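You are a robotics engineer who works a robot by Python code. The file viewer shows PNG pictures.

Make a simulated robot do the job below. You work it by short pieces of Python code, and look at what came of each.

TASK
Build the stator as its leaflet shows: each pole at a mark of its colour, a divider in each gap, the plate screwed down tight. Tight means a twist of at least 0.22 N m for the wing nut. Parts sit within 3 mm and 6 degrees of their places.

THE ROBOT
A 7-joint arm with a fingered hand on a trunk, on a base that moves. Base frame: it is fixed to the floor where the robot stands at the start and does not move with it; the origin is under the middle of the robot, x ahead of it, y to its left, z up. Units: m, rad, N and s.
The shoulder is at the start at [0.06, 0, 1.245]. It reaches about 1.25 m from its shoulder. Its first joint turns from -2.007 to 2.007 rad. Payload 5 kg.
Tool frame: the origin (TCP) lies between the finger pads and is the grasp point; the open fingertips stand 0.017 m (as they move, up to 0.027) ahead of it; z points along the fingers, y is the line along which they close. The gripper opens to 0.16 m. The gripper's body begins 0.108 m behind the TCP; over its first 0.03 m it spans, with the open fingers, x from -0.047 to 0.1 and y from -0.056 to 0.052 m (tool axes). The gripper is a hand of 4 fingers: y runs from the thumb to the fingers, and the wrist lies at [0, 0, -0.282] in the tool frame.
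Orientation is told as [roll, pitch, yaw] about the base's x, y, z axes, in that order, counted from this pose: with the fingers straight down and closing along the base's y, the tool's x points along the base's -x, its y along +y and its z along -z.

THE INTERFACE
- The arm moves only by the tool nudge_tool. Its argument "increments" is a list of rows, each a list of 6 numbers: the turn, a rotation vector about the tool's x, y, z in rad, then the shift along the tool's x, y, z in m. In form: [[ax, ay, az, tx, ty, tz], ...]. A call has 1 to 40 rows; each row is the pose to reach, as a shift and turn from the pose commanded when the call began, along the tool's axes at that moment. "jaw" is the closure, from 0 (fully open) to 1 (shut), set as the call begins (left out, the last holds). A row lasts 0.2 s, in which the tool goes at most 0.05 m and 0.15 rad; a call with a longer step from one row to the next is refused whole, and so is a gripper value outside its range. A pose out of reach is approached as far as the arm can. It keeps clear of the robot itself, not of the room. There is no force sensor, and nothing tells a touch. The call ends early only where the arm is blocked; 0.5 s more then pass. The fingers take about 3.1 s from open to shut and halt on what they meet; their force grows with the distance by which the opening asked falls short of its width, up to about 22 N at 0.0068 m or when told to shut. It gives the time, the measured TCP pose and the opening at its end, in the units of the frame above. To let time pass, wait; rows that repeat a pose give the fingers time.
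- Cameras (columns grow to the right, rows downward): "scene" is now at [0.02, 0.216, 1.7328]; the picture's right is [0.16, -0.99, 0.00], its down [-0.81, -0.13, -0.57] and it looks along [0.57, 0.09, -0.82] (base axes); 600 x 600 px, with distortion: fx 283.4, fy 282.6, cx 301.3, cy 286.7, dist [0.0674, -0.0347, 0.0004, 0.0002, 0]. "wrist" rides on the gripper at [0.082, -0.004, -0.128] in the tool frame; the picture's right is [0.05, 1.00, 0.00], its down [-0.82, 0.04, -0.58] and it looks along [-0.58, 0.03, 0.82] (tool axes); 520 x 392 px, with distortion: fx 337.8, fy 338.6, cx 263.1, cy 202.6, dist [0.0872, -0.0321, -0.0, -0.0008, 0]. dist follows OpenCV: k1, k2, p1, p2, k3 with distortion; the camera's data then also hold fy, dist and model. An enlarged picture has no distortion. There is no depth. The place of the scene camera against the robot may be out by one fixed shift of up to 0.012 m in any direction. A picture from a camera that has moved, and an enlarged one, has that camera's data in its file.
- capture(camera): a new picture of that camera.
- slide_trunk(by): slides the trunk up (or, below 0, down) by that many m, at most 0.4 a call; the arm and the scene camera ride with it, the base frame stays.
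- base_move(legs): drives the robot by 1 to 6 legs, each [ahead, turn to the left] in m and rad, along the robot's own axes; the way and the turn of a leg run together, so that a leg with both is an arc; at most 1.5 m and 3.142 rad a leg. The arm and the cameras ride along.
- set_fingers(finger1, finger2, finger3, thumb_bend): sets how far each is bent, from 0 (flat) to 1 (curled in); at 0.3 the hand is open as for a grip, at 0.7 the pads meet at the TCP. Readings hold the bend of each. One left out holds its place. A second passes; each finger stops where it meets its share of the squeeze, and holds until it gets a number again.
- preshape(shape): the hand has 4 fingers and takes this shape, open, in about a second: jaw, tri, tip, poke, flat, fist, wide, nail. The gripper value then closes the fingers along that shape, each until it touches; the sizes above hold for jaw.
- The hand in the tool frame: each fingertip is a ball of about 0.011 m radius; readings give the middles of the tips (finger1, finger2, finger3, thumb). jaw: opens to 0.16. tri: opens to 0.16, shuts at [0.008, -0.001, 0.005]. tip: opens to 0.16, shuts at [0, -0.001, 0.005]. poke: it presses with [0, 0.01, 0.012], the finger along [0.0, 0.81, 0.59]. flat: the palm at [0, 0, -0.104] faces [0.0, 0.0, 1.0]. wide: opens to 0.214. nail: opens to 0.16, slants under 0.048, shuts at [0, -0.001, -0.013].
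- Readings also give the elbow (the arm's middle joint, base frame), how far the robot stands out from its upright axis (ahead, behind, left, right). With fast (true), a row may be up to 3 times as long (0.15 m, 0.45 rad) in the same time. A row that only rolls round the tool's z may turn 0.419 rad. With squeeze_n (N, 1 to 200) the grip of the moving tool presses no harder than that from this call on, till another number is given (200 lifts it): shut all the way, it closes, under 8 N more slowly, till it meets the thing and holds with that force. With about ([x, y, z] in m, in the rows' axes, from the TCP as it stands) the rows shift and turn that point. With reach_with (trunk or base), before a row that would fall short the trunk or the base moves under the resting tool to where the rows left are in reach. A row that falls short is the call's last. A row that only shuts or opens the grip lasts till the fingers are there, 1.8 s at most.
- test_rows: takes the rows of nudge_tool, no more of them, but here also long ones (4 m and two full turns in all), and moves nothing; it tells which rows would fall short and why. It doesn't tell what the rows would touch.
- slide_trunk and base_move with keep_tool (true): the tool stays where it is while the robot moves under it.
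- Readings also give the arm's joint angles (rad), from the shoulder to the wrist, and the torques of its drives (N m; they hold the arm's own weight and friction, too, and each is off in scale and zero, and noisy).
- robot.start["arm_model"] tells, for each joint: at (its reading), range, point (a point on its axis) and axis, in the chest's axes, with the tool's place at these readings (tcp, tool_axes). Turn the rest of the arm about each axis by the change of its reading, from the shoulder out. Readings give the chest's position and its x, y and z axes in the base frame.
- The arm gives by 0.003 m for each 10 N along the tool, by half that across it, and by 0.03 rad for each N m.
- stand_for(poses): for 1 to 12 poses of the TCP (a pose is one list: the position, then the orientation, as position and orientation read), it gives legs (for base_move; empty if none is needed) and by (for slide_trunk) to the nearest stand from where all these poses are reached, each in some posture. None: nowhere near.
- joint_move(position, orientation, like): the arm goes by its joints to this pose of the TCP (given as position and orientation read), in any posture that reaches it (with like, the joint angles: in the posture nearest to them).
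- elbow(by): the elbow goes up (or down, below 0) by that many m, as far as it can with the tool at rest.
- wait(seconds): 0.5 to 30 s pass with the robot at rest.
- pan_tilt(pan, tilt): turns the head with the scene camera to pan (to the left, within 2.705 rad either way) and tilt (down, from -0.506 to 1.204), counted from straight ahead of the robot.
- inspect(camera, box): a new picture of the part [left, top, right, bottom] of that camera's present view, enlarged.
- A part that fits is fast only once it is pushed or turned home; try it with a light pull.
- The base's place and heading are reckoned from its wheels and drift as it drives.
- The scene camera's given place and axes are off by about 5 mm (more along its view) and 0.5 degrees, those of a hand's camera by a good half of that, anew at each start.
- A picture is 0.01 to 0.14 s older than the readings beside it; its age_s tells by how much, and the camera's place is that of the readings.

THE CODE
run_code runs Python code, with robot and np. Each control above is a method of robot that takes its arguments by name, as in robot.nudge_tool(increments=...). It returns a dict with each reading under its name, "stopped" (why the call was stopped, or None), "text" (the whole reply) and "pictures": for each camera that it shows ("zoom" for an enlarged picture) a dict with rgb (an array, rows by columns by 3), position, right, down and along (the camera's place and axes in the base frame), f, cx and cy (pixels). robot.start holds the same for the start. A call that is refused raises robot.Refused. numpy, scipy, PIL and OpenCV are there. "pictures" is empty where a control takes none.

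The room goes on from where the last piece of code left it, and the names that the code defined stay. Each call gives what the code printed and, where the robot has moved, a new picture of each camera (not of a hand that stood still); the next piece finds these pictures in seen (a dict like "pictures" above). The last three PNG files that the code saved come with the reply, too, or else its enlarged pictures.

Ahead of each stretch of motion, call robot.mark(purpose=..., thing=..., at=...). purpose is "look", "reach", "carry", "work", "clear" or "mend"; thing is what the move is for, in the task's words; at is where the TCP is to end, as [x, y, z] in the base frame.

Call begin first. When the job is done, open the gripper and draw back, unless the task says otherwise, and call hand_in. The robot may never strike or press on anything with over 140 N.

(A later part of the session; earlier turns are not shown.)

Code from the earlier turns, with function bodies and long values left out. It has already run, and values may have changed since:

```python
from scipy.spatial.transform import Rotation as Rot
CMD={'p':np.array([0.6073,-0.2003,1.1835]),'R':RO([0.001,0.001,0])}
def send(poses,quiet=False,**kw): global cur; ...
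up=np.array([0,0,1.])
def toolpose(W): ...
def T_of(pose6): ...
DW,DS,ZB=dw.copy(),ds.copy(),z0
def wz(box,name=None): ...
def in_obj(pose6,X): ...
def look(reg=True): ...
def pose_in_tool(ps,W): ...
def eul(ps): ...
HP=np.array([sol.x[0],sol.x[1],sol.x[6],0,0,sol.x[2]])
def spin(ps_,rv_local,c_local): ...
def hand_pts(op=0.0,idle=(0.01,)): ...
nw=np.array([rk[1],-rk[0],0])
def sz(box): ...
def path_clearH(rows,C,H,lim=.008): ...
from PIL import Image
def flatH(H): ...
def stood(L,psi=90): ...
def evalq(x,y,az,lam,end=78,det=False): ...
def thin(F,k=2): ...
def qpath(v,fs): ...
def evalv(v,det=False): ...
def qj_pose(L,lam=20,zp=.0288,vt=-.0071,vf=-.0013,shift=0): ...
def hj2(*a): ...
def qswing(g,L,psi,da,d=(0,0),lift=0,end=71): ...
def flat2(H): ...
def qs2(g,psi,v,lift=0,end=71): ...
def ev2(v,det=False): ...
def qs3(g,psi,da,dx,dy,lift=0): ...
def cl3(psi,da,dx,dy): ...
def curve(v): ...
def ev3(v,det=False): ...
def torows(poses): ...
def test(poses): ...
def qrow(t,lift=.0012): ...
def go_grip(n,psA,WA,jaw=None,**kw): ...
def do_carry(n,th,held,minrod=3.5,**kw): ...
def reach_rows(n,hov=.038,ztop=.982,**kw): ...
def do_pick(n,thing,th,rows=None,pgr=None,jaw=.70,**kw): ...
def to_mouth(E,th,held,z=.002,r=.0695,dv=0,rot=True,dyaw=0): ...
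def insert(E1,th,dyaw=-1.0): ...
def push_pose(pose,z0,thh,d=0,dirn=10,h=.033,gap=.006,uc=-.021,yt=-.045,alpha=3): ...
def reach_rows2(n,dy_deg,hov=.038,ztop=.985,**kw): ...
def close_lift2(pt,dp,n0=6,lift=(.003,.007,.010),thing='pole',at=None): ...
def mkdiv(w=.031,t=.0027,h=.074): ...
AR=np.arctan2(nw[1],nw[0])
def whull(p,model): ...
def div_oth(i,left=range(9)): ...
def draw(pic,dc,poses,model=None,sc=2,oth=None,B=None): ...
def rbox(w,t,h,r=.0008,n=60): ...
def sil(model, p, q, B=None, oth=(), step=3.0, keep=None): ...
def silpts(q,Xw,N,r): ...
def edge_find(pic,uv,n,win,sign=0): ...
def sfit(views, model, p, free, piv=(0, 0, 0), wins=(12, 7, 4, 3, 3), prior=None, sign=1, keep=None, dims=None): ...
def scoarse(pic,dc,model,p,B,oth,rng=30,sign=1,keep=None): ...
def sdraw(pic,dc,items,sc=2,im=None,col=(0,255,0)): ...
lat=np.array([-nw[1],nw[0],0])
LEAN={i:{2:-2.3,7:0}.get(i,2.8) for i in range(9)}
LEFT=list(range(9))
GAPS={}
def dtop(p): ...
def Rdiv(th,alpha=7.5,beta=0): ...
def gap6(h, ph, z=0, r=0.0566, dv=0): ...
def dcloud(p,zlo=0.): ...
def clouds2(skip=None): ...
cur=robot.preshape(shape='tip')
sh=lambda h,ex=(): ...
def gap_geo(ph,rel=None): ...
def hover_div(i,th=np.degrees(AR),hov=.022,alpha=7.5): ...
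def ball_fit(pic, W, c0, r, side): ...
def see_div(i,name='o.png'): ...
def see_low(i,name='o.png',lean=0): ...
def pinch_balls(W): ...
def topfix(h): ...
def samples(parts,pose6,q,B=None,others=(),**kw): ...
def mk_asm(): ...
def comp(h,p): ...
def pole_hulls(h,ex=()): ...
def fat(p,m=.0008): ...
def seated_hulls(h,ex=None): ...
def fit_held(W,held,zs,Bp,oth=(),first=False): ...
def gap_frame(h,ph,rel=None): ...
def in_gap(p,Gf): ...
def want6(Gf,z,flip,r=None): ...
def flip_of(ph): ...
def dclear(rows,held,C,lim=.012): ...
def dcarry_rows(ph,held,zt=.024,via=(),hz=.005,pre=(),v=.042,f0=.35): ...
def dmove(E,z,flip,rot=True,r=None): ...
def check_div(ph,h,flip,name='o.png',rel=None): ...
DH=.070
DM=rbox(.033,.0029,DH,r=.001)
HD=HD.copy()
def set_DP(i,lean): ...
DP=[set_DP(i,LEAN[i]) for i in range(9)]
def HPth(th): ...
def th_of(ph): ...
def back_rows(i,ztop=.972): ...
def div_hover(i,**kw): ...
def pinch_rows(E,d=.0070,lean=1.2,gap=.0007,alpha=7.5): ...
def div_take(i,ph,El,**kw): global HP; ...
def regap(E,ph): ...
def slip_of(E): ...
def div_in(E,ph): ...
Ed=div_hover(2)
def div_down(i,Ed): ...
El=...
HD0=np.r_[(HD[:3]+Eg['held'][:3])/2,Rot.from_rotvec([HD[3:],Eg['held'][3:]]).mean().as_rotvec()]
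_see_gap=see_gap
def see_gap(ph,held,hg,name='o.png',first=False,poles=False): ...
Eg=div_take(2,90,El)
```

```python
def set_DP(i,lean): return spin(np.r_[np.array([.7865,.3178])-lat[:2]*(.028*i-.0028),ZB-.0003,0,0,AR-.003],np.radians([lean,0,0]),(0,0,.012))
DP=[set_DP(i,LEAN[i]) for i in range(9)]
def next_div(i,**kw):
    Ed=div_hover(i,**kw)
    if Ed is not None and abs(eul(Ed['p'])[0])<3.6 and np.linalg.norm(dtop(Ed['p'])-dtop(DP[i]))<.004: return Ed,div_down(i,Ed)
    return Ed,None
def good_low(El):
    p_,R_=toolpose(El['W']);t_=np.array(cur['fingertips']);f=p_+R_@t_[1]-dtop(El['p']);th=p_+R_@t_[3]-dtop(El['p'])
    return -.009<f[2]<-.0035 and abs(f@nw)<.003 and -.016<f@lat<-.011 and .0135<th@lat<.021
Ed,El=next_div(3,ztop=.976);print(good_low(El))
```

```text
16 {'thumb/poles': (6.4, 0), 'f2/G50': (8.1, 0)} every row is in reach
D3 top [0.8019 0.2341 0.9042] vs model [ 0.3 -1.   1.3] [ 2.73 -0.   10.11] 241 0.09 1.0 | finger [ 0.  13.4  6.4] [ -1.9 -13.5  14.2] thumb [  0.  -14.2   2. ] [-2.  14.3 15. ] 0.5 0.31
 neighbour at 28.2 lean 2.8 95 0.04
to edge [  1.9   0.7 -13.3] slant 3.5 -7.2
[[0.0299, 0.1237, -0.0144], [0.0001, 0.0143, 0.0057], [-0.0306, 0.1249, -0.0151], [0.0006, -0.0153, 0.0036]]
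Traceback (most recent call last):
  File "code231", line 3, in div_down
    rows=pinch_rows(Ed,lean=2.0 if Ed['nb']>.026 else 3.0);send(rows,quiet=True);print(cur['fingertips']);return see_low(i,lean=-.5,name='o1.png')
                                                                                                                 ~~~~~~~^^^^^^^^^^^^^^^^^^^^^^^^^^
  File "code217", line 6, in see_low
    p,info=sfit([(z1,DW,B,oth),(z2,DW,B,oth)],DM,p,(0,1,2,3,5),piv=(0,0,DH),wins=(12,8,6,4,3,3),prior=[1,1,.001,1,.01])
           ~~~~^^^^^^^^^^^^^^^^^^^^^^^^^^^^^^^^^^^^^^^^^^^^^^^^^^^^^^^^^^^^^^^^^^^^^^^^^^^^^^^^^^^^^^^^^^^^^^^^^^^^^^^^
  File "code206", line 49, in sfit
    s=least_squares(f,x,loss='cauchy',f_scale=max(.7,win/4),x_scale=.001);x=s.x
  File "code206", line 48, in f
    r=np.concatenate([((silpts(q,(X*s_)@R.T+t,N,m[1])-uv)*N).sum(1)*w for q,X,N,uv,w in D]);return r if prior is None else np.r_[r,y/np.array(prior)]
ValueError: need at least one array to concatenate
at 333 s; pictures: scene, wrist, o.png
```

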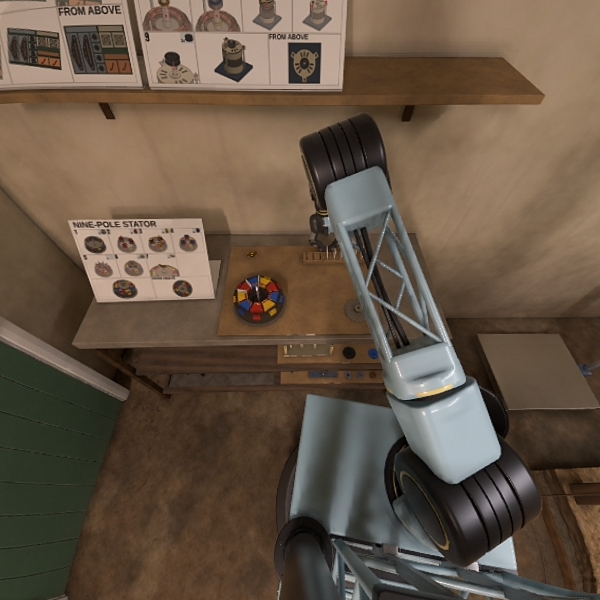

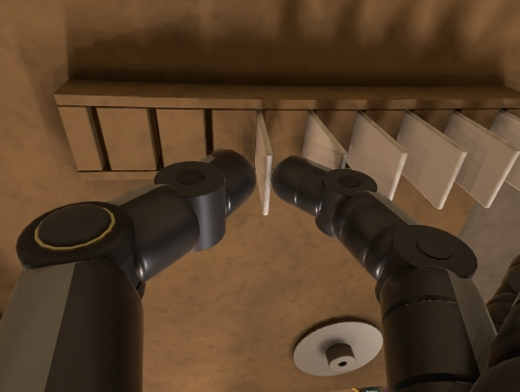

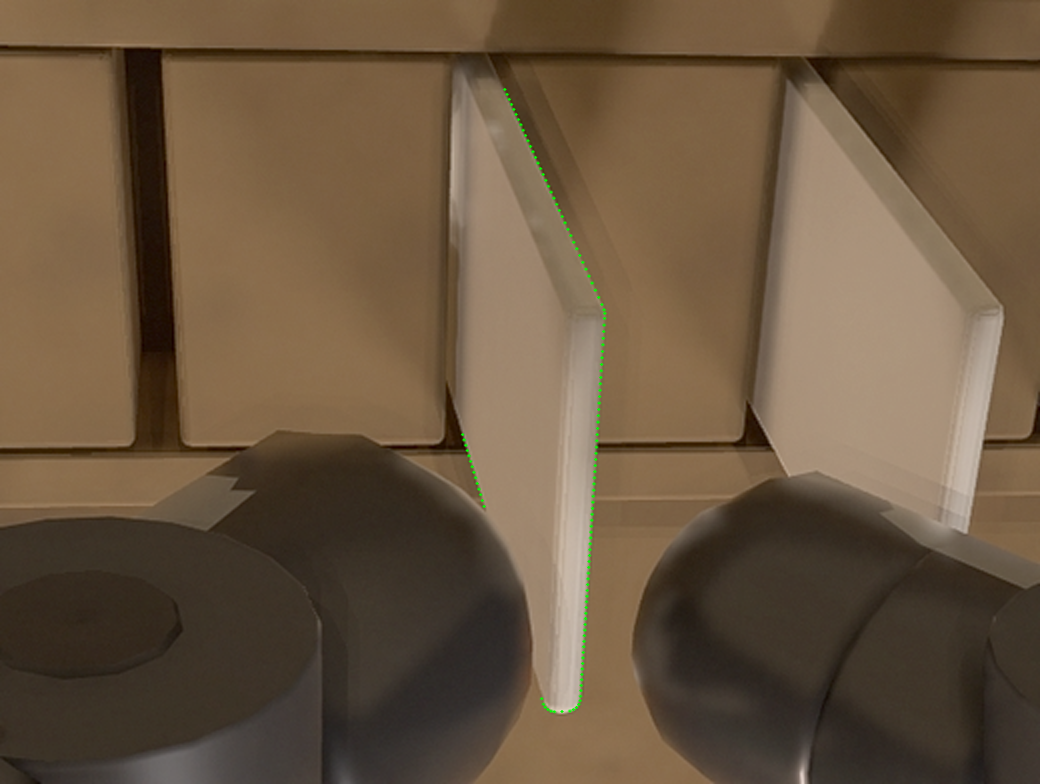

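```python
def see_low(i,name='o1.png',lean=0,p0=None):
    W,B=look();B=B*[1,1,1,.93];oth=div_oth(i,LEFT);p0=DP[i] if p0 is None else p0;g=spin(p0,np.radians([lean-eul(p0)[0],0,0]),(0,0,.012))
    z1=wz([195,85,345,198]);z2=wz([205,140,335,238]);p=scoarse(z1,DW,DM,g,B,oth,rng=18)
    p,info=sfit([(z1,DW,B,oth),(z2,DW,B,oth)],DM,p,(0,1,2,3,5),piv=(0,0,DH),wins=(12,8,6,4,3,3),prior=[1,1,.001,1,.01])
    t_=np.array(cur['fingertips']);p_,R_=toolpose(W);loc=lambda c:np.round(np.array([(p_+R_@c-dtop(p))@a for a in(nw,lat,up)])*1000,1)
    print('top',np.round(dtop(p),4),eul(p),info['n'],info['med'],info['inl'],'finger',loc(t_[1]),'thumb',loc(t_[3]))
    Image.fromarray(sdraw(z1,DW,[(DM,p,B,oth)])).save(name);return dict(W=W,B=B,p=p,info=info)
def div_down(i,Ed):
    rows=pinch_rows(Ed,lean=2.0 if Ed['nb']>.026 else 3.0);send(rows,quiet=True);print(cur['fingertips']);return see_low(i,lean=-.5,p0=Ed['p'])
El=see_low(3,lean=-1)
if good_low(El): Eg=div_take(3,130,El,zt=.058)
```

```text
top [0.8014 0.2395 0.9042] [-1.78  0.   10.15] 217 0.11 0.99 finger [  1.2 -13.9  -2.6] thumb [ 1.6 15.7 -4.4]
at 333 s; pictures: o1.png
```

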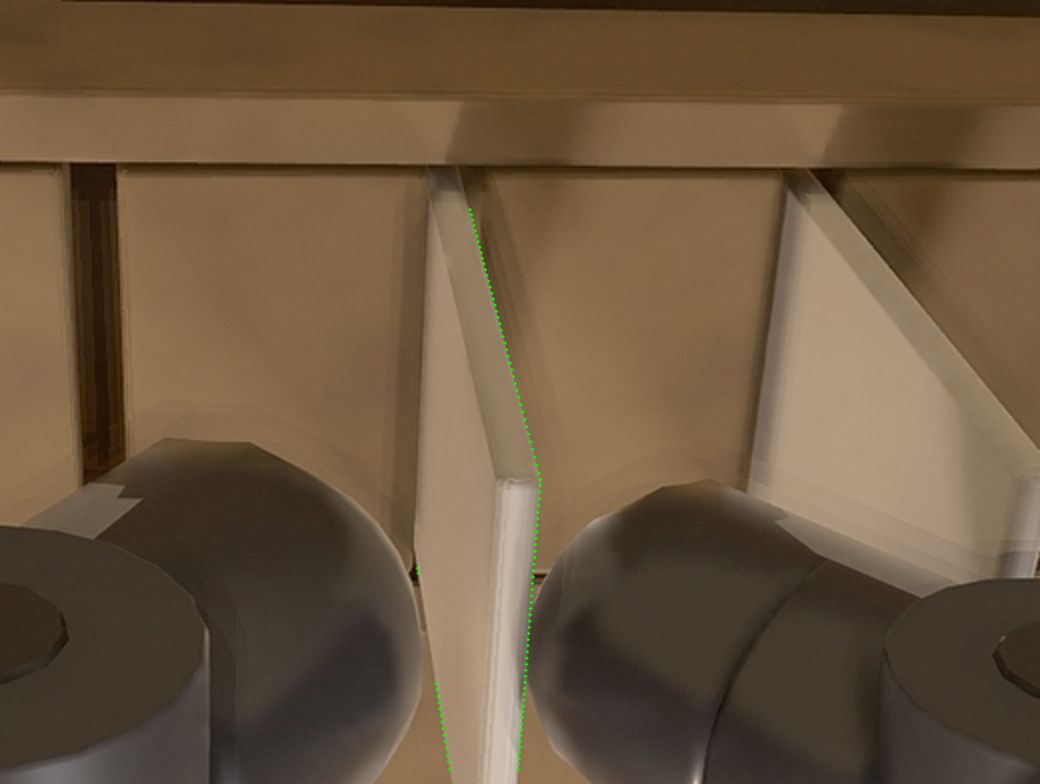

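```python
print(cur['position'],CMD['p']);send([(CMD['p']-up*.003,CMD['R'].copy())],quiet=True);print(cur['position']);El=see_low(3,lean=-1.8,p0=El['p'])
if good_low(El): Eg=div_take(3,130,El,zt=.058)
```

```text
[0.8019, 0.2407, 0.9041] [0.8023 0.2411 0.9056]
[0.8027, 0.2407, 0.9027]
top [0.8013 0.2393 0.9037] [-2.86  0.   10.15] 236 0.16 0.98 finger [  1.1 -14.2  -5.1] thumb [ 1.6 15.4 -6.9]
335.6 [[0.0292, 0.0982, 0.0033], [0.0007, 0.0093, 0.0058], [-0.0302, 0.1021, 0.0018], [0.0004, -0.0112, 0.0033]] 0.0
17 {'rod': (np.float64(5.7), 10), 'poles': (np.float64(4.0), 16)} {'f2/D4': (-3.7, 0), 'f1/D6': (10.0, 0), 'f3/D6': (7.1, 0)} every row is in reach
not going
at 336 s; pictures: scene, wrist, o1.png
```

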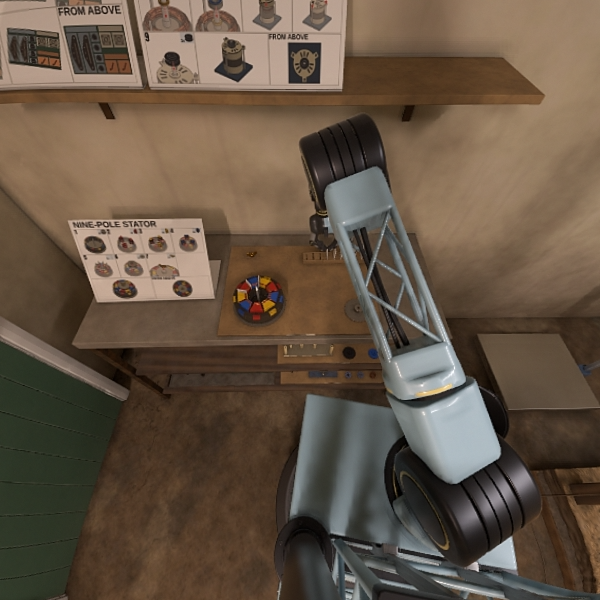

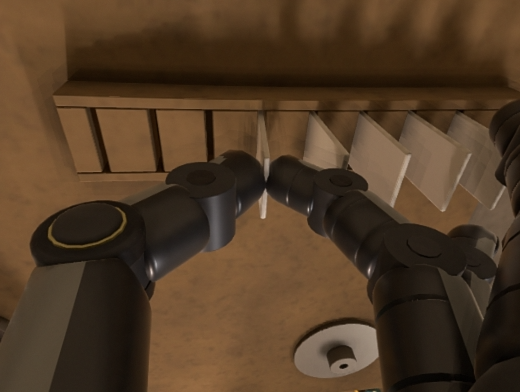

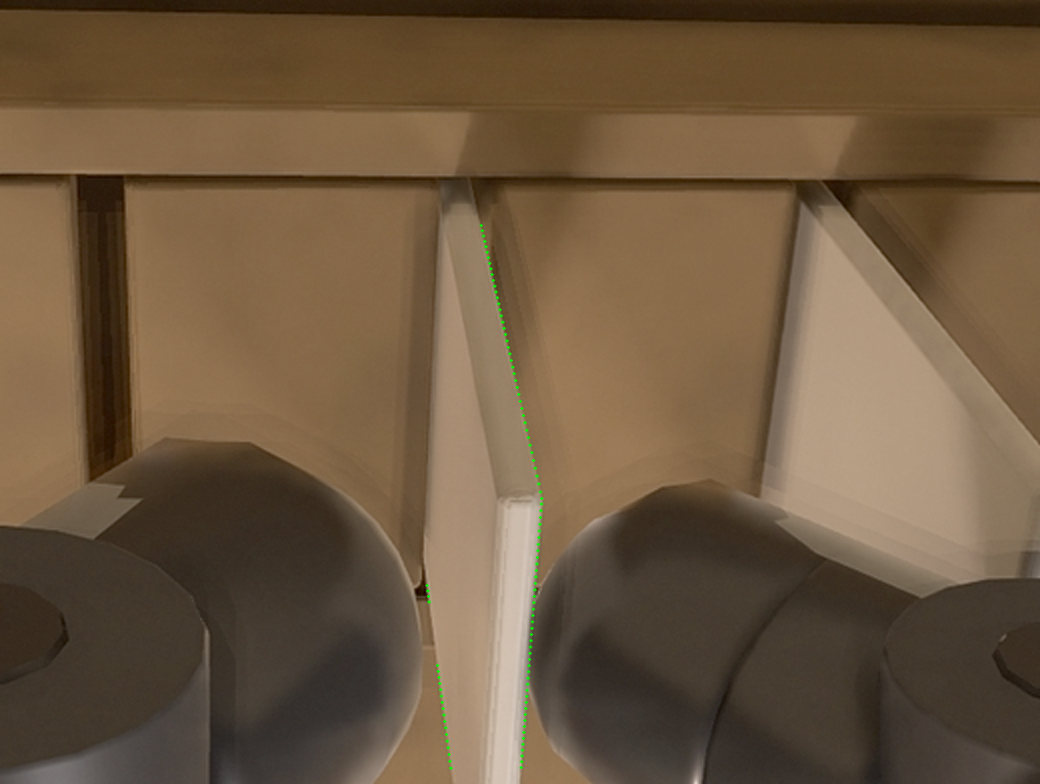

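```python
def div_take(i,ph,El,close=True,**kw):
    global HP
    pg=CMD['p'].copy();Rg=CMD['R'].copy()
    R,t=T_of(pose_in_tool(El['p'],El['W']));top=t+R@[0,0,DH];R0,t0=T_of(HD0);top0=t0+R0@[0,0,DH];held=HD0.copy();held[:3]+=(top-top0+[0,0,-.0012])*[1,0,1]
    keepHP=HP;HP=HPth(th_of(ph));rows,pe=dcarry_rows(ph,held,pre=[(pg+up*.004,Rg,.008),(pg+up*.040-nw*.001,Rg,.02)],**kw);HP=keepHP
    C=clouds2(i);a=dclear(rows,held,C);b=path_clearH(rows,C,hand_pts(0.0,(.01,.26)),.012);r=test(rows);print(len(rows),a,b,r)
    if not r.startswith('every') or any(v[0]<6.5 and v[1]<len(rows)-3 for v in a.values()) or any(v[0]<6 and v[1]>2 for v in b.values()): print('not going');return None
    if close: send([(pg,Rg)]*2,jaw=1.0,squeeze_n=8,quiet=True);print(cur['time_s'],cur['fingertips'],cur['opening'])
    LEFT.remove(i);robot.mark(purpose='carry',thing='divider',at=[float(v) for v in pe-up*.05]);send(rows,quiet=True);print(cur['fingertips'])
    return see_gap(ph,held,HPth(th_of(ph)),first=True)
Eg=div_take(3,130,El,close=False,zt=.061,via=[(.585,.425,.85)],f0=.4)
```

```text
18 {'poles': (np.float64(4.0), 17)} {'f2/D4': (-3.8, 0), 'f1/D6': (9.9, 0), 'f3/D6': (7.0, 0)} every row is in reach
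[[0.0305, 0.0953, 0.0054], [0.0007, 0.0093, 0.0058], [-0.0302, 0.1021, 0.0018], [0.0004, -0.0112, 0.0033]]
housing [0.5426 0.4561 0.8912] 29.86 305 0.17  gap [4.5 5.4 4.7 4.  1.7] r in 40.0
 divider (266, 0.12, 0.98) outer [74.7  0.1  2.7] inner [41.7  0.2  2.9] top [58.6 -0.5 72.8] | as held: outer [75. -1.  3.] inner [42.  -1.   3.1]
at 340 s; pictures: scene, wrist, o.png
```

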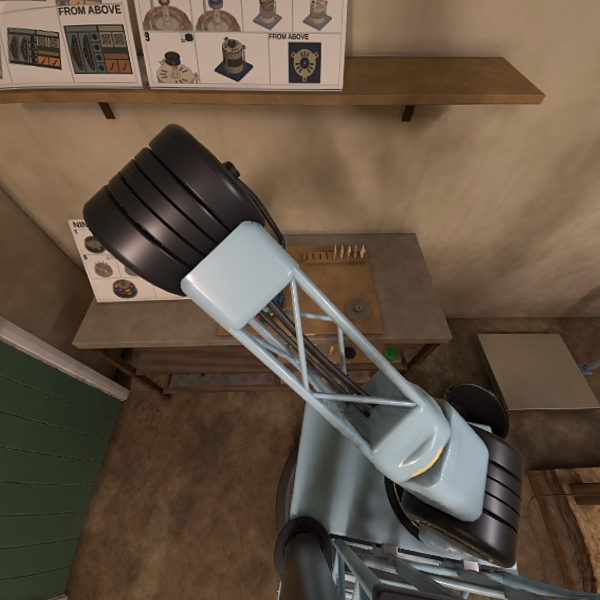

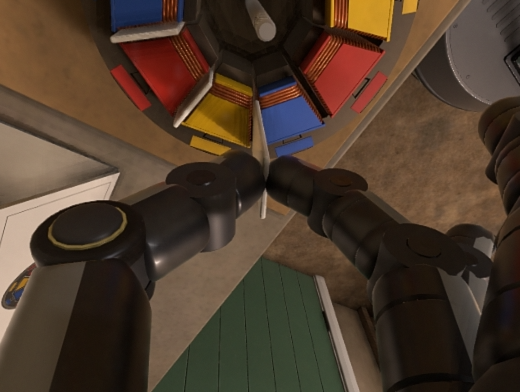

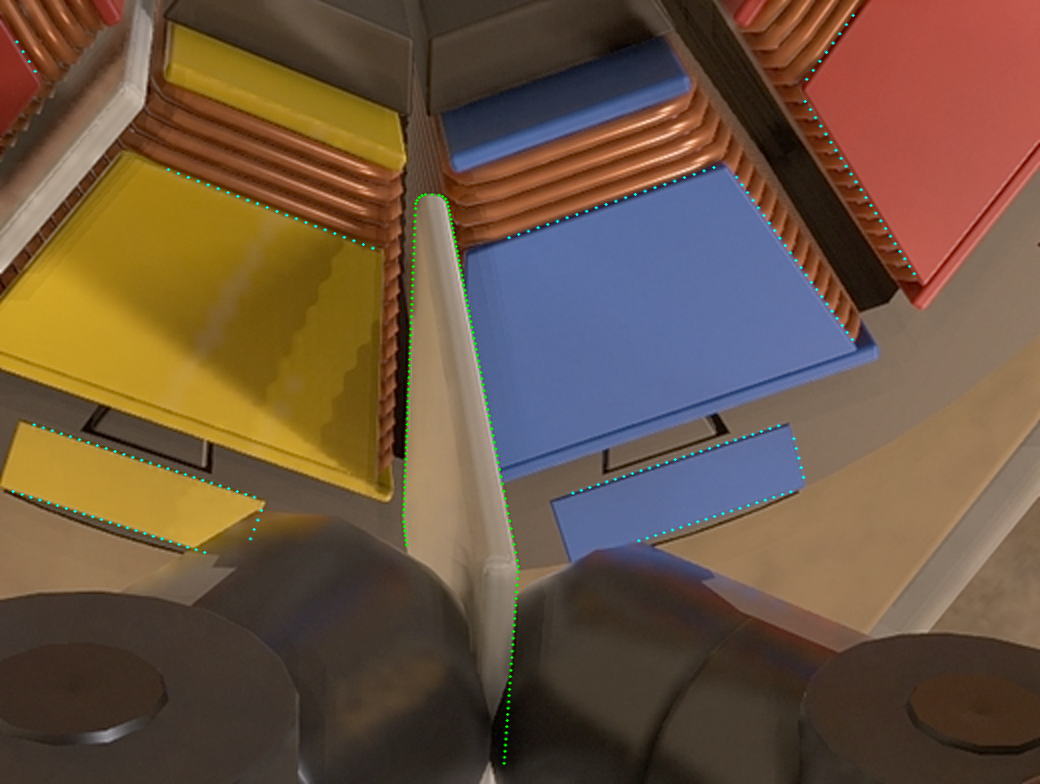

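```python
_dmove=dmove
def dmove(E,z,flip,rot=True,r=None):
    pg,Rg=_dmove(E,z,flip,rot,r);pg=pg.copy();pg[:2]=CMD['p'][:2]+(pg-CMD['p'])[:2]*.85;return pg,Rg
print(cur['elbow'],cur['joint angles']);E3,ok=div_in(Eg,130)
```

```text
[0.2079, 0.3654, 1.5522] [-1.255, 0.831, -0.59, 1.714, 0.578, 0.874, 2.847]
move mm [  0.6  -0.5 -10.8] [0. 0. 0.]
housing [0.5436 0.4569 0.8914] 29.94 308 0.18  gap [4.5 5.4 4.7 4.  1.7] r in 40.0
 divider  outer [75.3  1.1 -7.1] inner [42.3  1.3 -6.8] top [59.3  0.4 63. ] | as held: outer [75.3  1.1 -7.1] inner [42.3  1.3 -6.8]
 slip of top corners mm [[0.0, 0.0], [0.1, -0.0]] 143 0.1 0.97
move mm [  1.8  -0.3 -39. ] [0. 0. 0.]
housing [0.5437 0.4569 0.891 ] 29.81 221 0.19  gap [4.5 5.4 4.7 4.  1.7] r in 40.0
 divider  outer [ 72.2   0.  -45.9] inner [ 39.2   0.2 -45.7] top [56.1 -0.6 24.2] | as held: outer [ 72.2   0.  -45.9] inner [ 39.2   0.2 -45.7]
 slip of top corners mm [[0.0, -0.2], [0.0, 0.1]] 145 0.12 0.97
[[0.0299, 0.1159, -0.0076], [0.0002, 0.0144, 0.0059], [-0.0299, 0.1121, -0.005], [-0.0003, -0.0158, 0.0042]]
seated divider 130 top (r,v,z over poles) [56.5  0.5 10.5] rot [-0.5 -0.   1.1] 75 0.1 1.0 [ 1.02  0.23  1.78 13.11  2.5 ]
at 344 s; pictures: scene, wrist, o1.png, o2.png, o.png
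```

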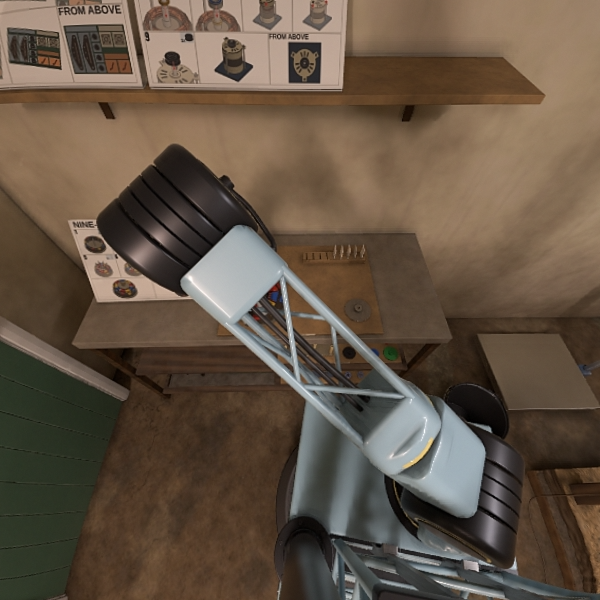

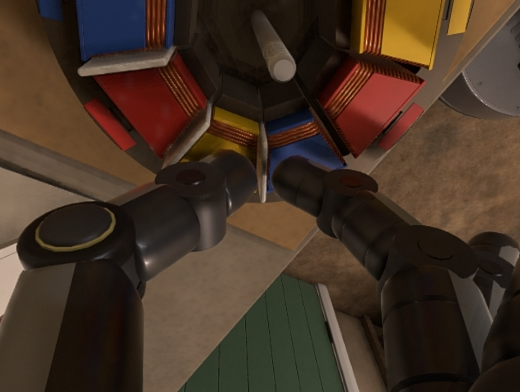

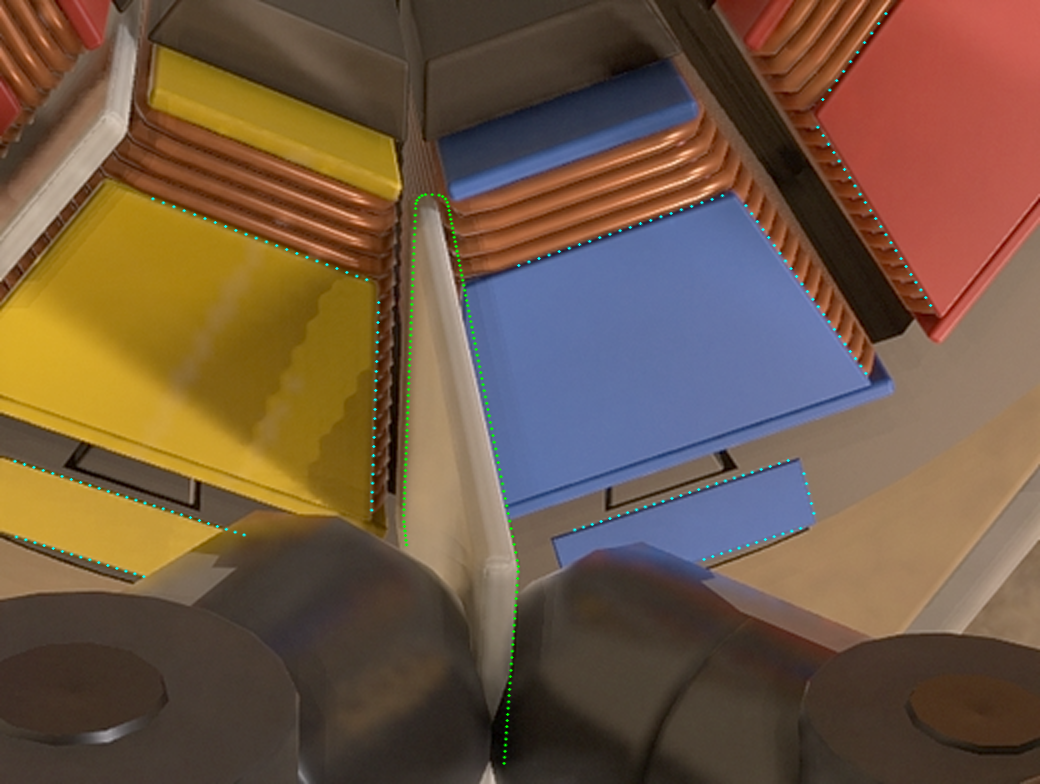

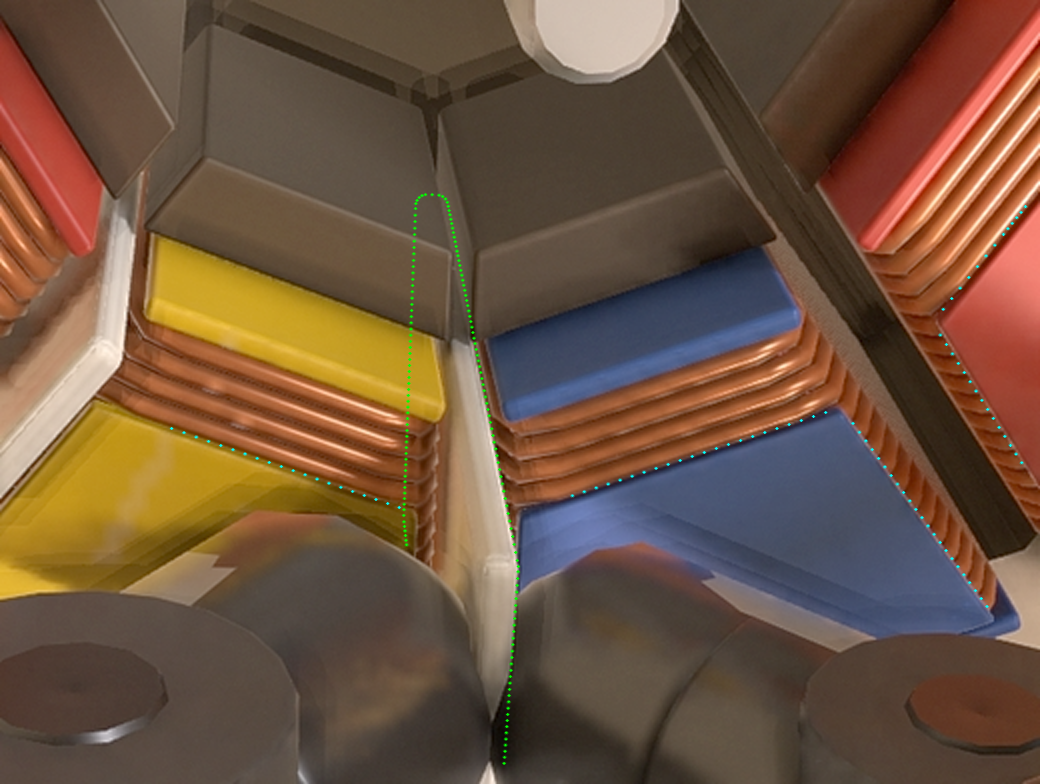

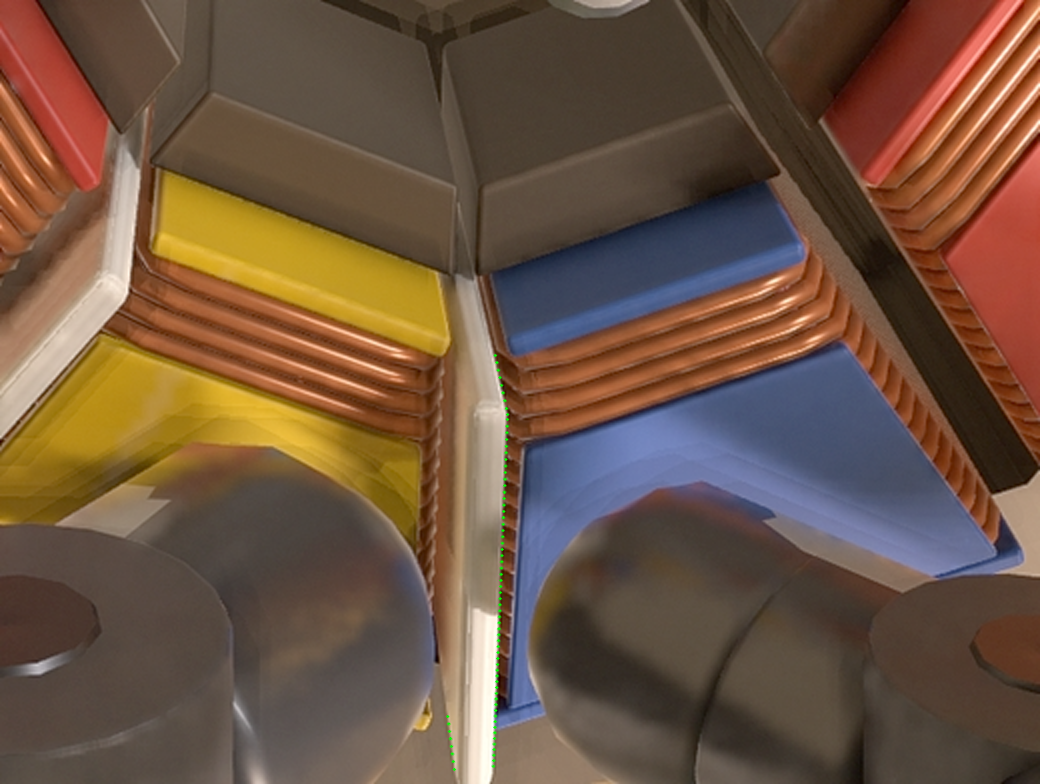

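```python
_pinch_rows=pinch_rows
def pinch_rows(E,d=.0078,**kw): return _pinch_rows(E,d=d,**kw)
Ed,El=next_div(4,ztop=.984);print(El is not None and good_low(El))
```

```text
15 {'thumb/poles': (7.6, 0), 'thumb/G90': (0.7, 0)} every row is in reach
False
at 344 s; pictures: scene, wrist
```

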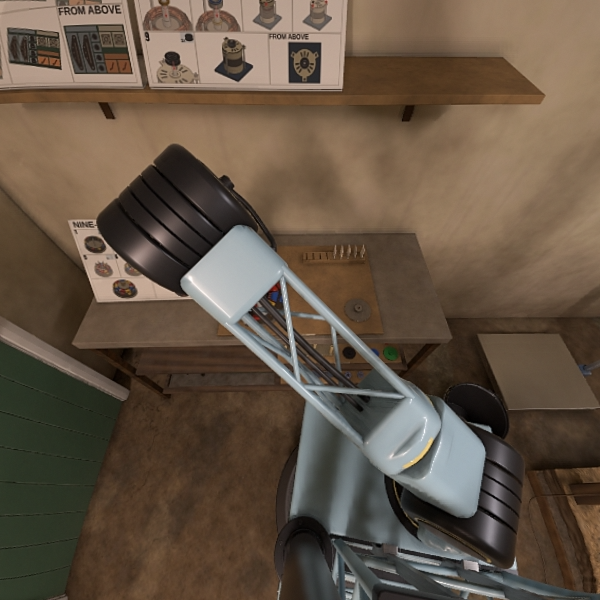

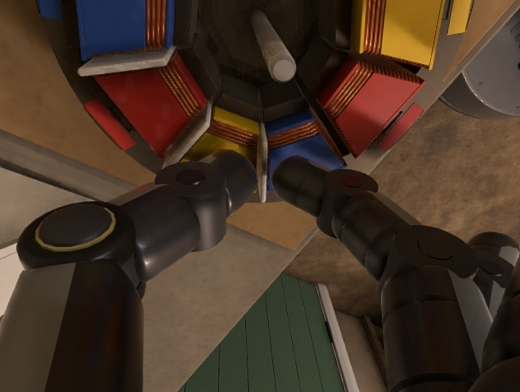

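```python
_hand_pts=hand_pts
def hand_pts(op=0.0,idle=(0.01,)): return _hand_pts(op-.0295,idle)
Ed,El=next_div(4,ztop=.984);print(El is not None and good_low(El))
```

```text
15 {'thumb/poles': (8.9, 0), 'thumb/G90': (9.9, 0), 'f2/G130': (6.5, 0)} every row is in reach
D4 top [0.8062 0.2069 0.9033] vs model [-0.3 -0.6  0.3] [ 2.72  0.   10.06] 283 0.07 0.99 | finger [ 0.  13.8  6.2] [ -2.2 -11.6  18.3] thumb [  0.  -16.4   4.6] [-2.3 18.5 16. ] 0.27 1.42
 neighbour at 28.1 lean 2.65 96 0.08
to edge [  2.5  -1.1 -17.3] slant 3.1 -8.0
[[0.0293, 0.1181, -0.0103], [0.0002, 0.0144, 0.0059], [-0.029, 0.1246, -0.0146], [-0.0003, -0.0158, 0.0042]]
top [0.8067 0.2102 0.9023] [-0.08  0.   10.05] 243 0.13 0.98 finger [  2.2 -13.7  -6.8] thumb [ 1.6 16.5 -9.1]
True
at 349 s; pictures: scene, wrist, o.png, o1.png
```

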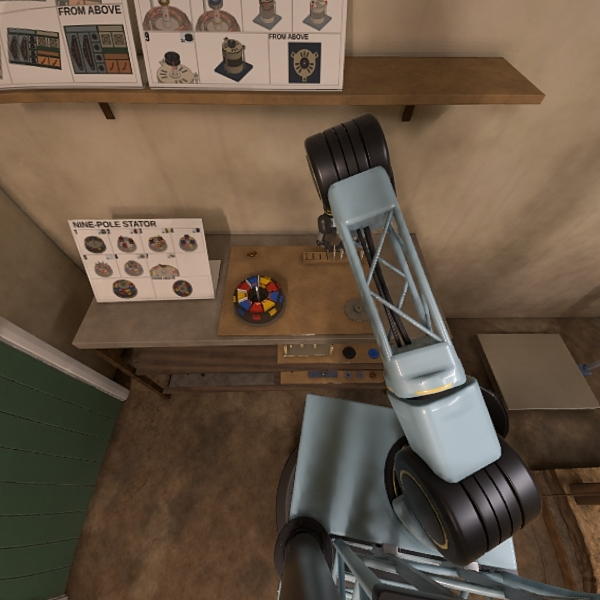

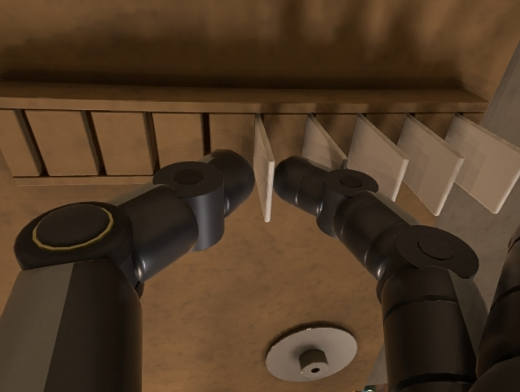

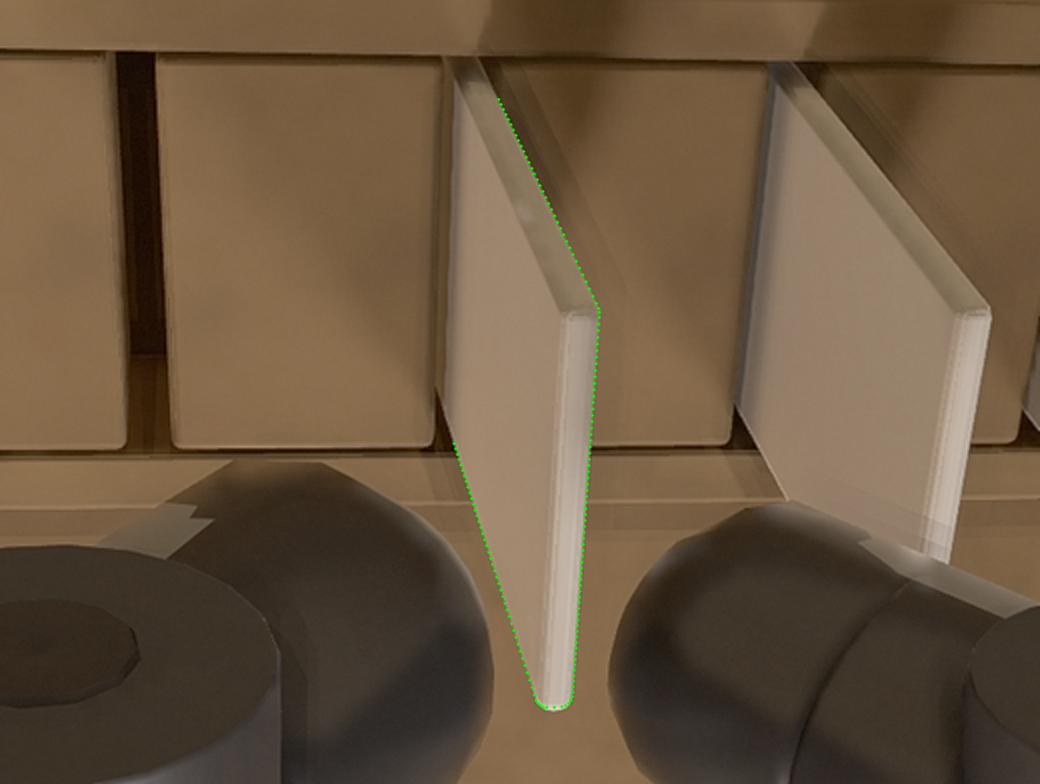

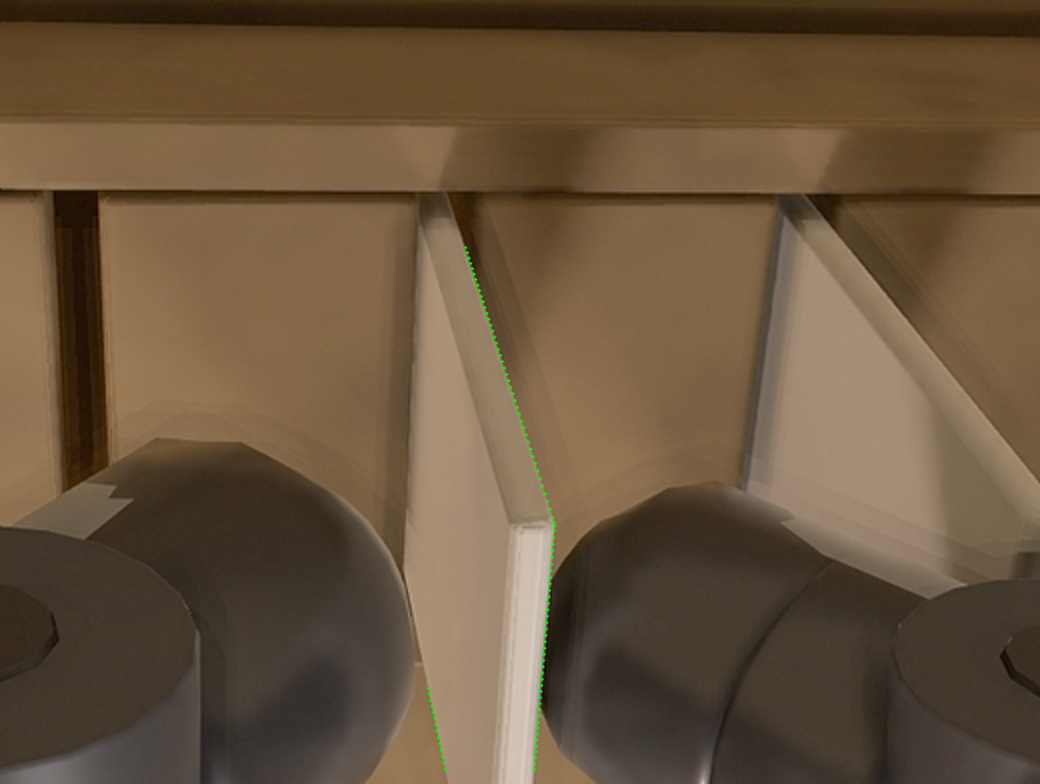

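```python
def div_in(E,ph):
    fl=flip_of(ph);pg,Rg=dmove(E,-8,fl,rot=False);p0_=CMD['p'].copy();d=pg-p0_
    if np.linalg.norm(d[:2])<.0003: d[:2]=0
    send(([(p0_+d*[1,1,.05],Rg)] if np.linalg.norm(d[:2])>.0006 else [])+[(p0_+d*[1,1,f_],Rg) for f_ in(.25,.6,1)],quiet=True)
    E2=see_gap(ph,E['held'],E['h'],first=None,poles=False,name='o1.png');s=slip_of(E2);P=E2['P']
    if s>1.1 or P[0,2]>-5.5 or np.abs(P[:2,1]).max()>1.6: print('STOP');return E2,False
    zt_=in_obj(E2['held'],np.array(cur['fingertips']))[3,2]*1000;want=max(-47,16-zt_);print(' thumb at',round(zt_,1),'to',round(want,1))
    pg,Rg=dmove(E2,want,fl,rot=False);p0_=CMD['p'].copy();d=pg-p0_
    if np.linalg.norm(d[:2])<.0003: d[:2]=0
    send(([(p0_+d*[1,1,.02],Rg)] if np.linalg.norm(d[:2])>.0006 else [])+[(p0_+d*[1,1,f_],Rg) for f_ in(.1,.25,.55,.85,1)],quiet=True)
    E3=see_gap(ph,E2['held'],E2['h'],first=None,poles=False,name='o2.png');s=slip_of(E3)
    if s>2: print('STOP');return E3,False
    robot.mark(purpose='clear',thing='divider',at=[float(v) for v in CMD['p']])
    send([(CMD['p'].copy(),CMD['R'].copy())],jaw=.955,quiet=True);print(cur['fingertips']);GAPS[ph]=check_div(ph,E3['h'],fl);return E3,True
Eg=div_take(4,170,El,via=[(.535,.418,.95)],f0=.45)
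```

```text
16 {'poles': (np.float64(4.0), 15)} {'f2/D5': (4.1, 0), 'f1/D7': (11.0, 0), 'f3/D7': (7.9, 0)} every row is in reach
350.7 [[0.0298, 0.1078, -0.0021], [0.0002, 0.0091, 0.0058], [-0.0303, 0.1072, -0.0028], [0.0006, -0.0114, 0.0026]] 0.0011
[[0.03, 0.1009, 0.0034], [-0.0001, 0.0058, 0.0049], [-0.03, 0.0944, 0.004], [0.0002, -0.0104, 0.0029]]
housing [0.5437 0.4585 0.8916] 29.82 338 0.15  gap [4.8 5.8 6.5 5.9 3.6] r in 38.5
 divider (107, 0.54, 0.78) outer [75.   3.9  4.5] inner [42.3 -0.7  4.5] top [58.9  0.7 74.5] | as held: outer [75.5  1.4  4.4] inner [42.5  1.4  4.5]
at 354 s; pictures: scene, wrist, o.png
```

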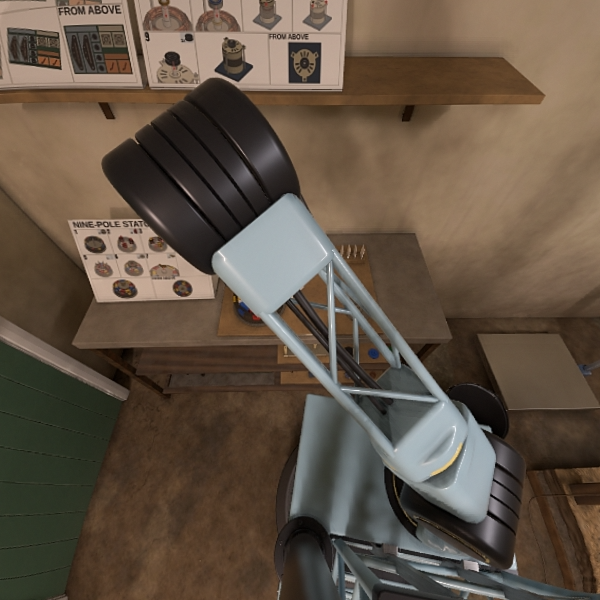

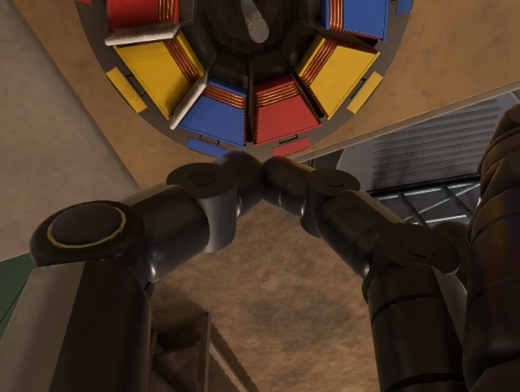

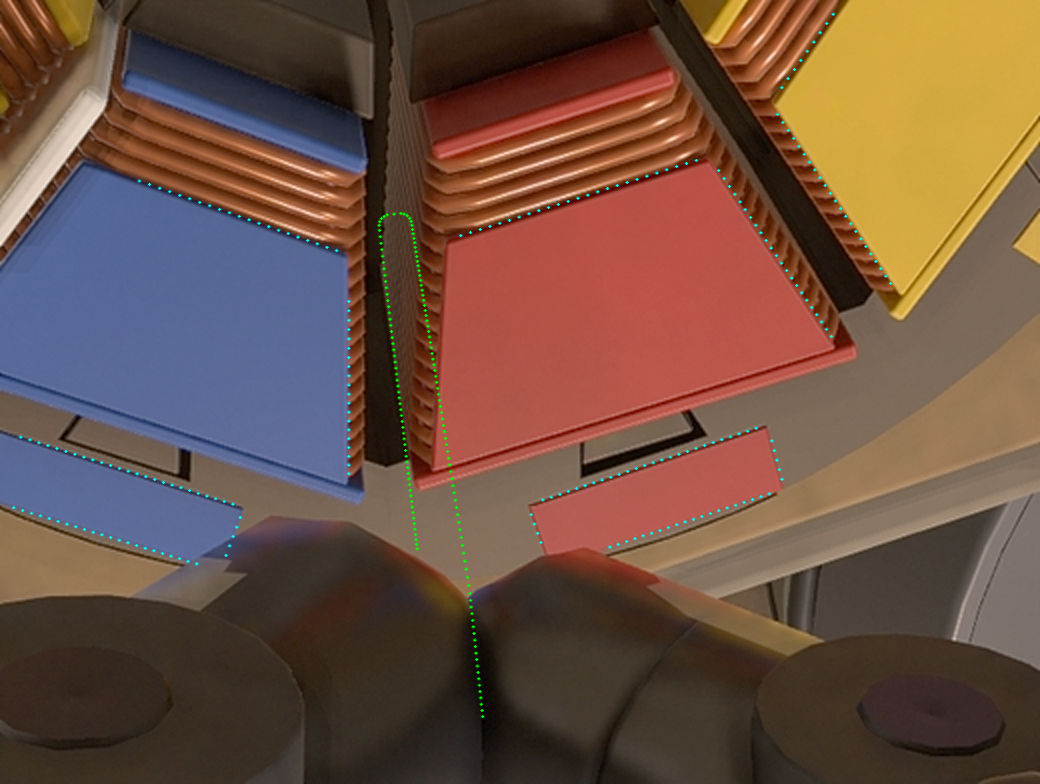

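```python
a=sz([290,225,400,335]);b=sz([200,270,330,400]);Image.fromarray(np.hstack([a['rgb'],b['rgb']])).resize((1800,900),Image.LANCZOS).save('a.png')
c=wz([0,0,260,196]);d=wz([260,0,520,196]);Image.fromarray(np.hstack([c['rgb'],d['rgb']])).resize((1872,706),Image.LANCZOS).save('b.png')
print(cur['text'][:1500])
```

```text
time_s: 354.3
position: [0.4861, 0.4644, 0.9744]
orientation: [0.091, 0.004, 2.95]
opening: 0.0
shape: tip
bend: [0.19, 0.72, 0.27, 0.71]
fingertips: [[0.03, 0.1009, 0.0034], [-0.0001, 0.0058, 0.0049], [-0.03, 0.0944, 0.004], [0.0002, -0.0104, 0.0029]]
joint angles: [-1.199, 0.738, -0.463, 1.836, 0.384, 0.738, 2.295]
joint torques: [-0.12, -37.22, -4.05, -9.96, -0.27, 0.17, 0.1]
elbow: [0.2106, 0.3337, 1.5871]
joints allow a turn about the tool's z of: [1.222, -6.283]
trunk travel left (down, up): [-0.6, 0.39]
robot x, y, heading: [-0.0028, -0.0018, -0.003]
stands out: [0.596, 0.31, 0.556, 0.35]
chest position: [-0.0014, -0.0003, 1.2453]
chest axes: [[1.0, 0.0, -0.0002], [0.0, 1.0, -0.0004], [0.0002, 0.0004, 1.0]]
head pan, tilt: [0.159, 0.96]
at 354 s; pictures: a.png, b.png
```

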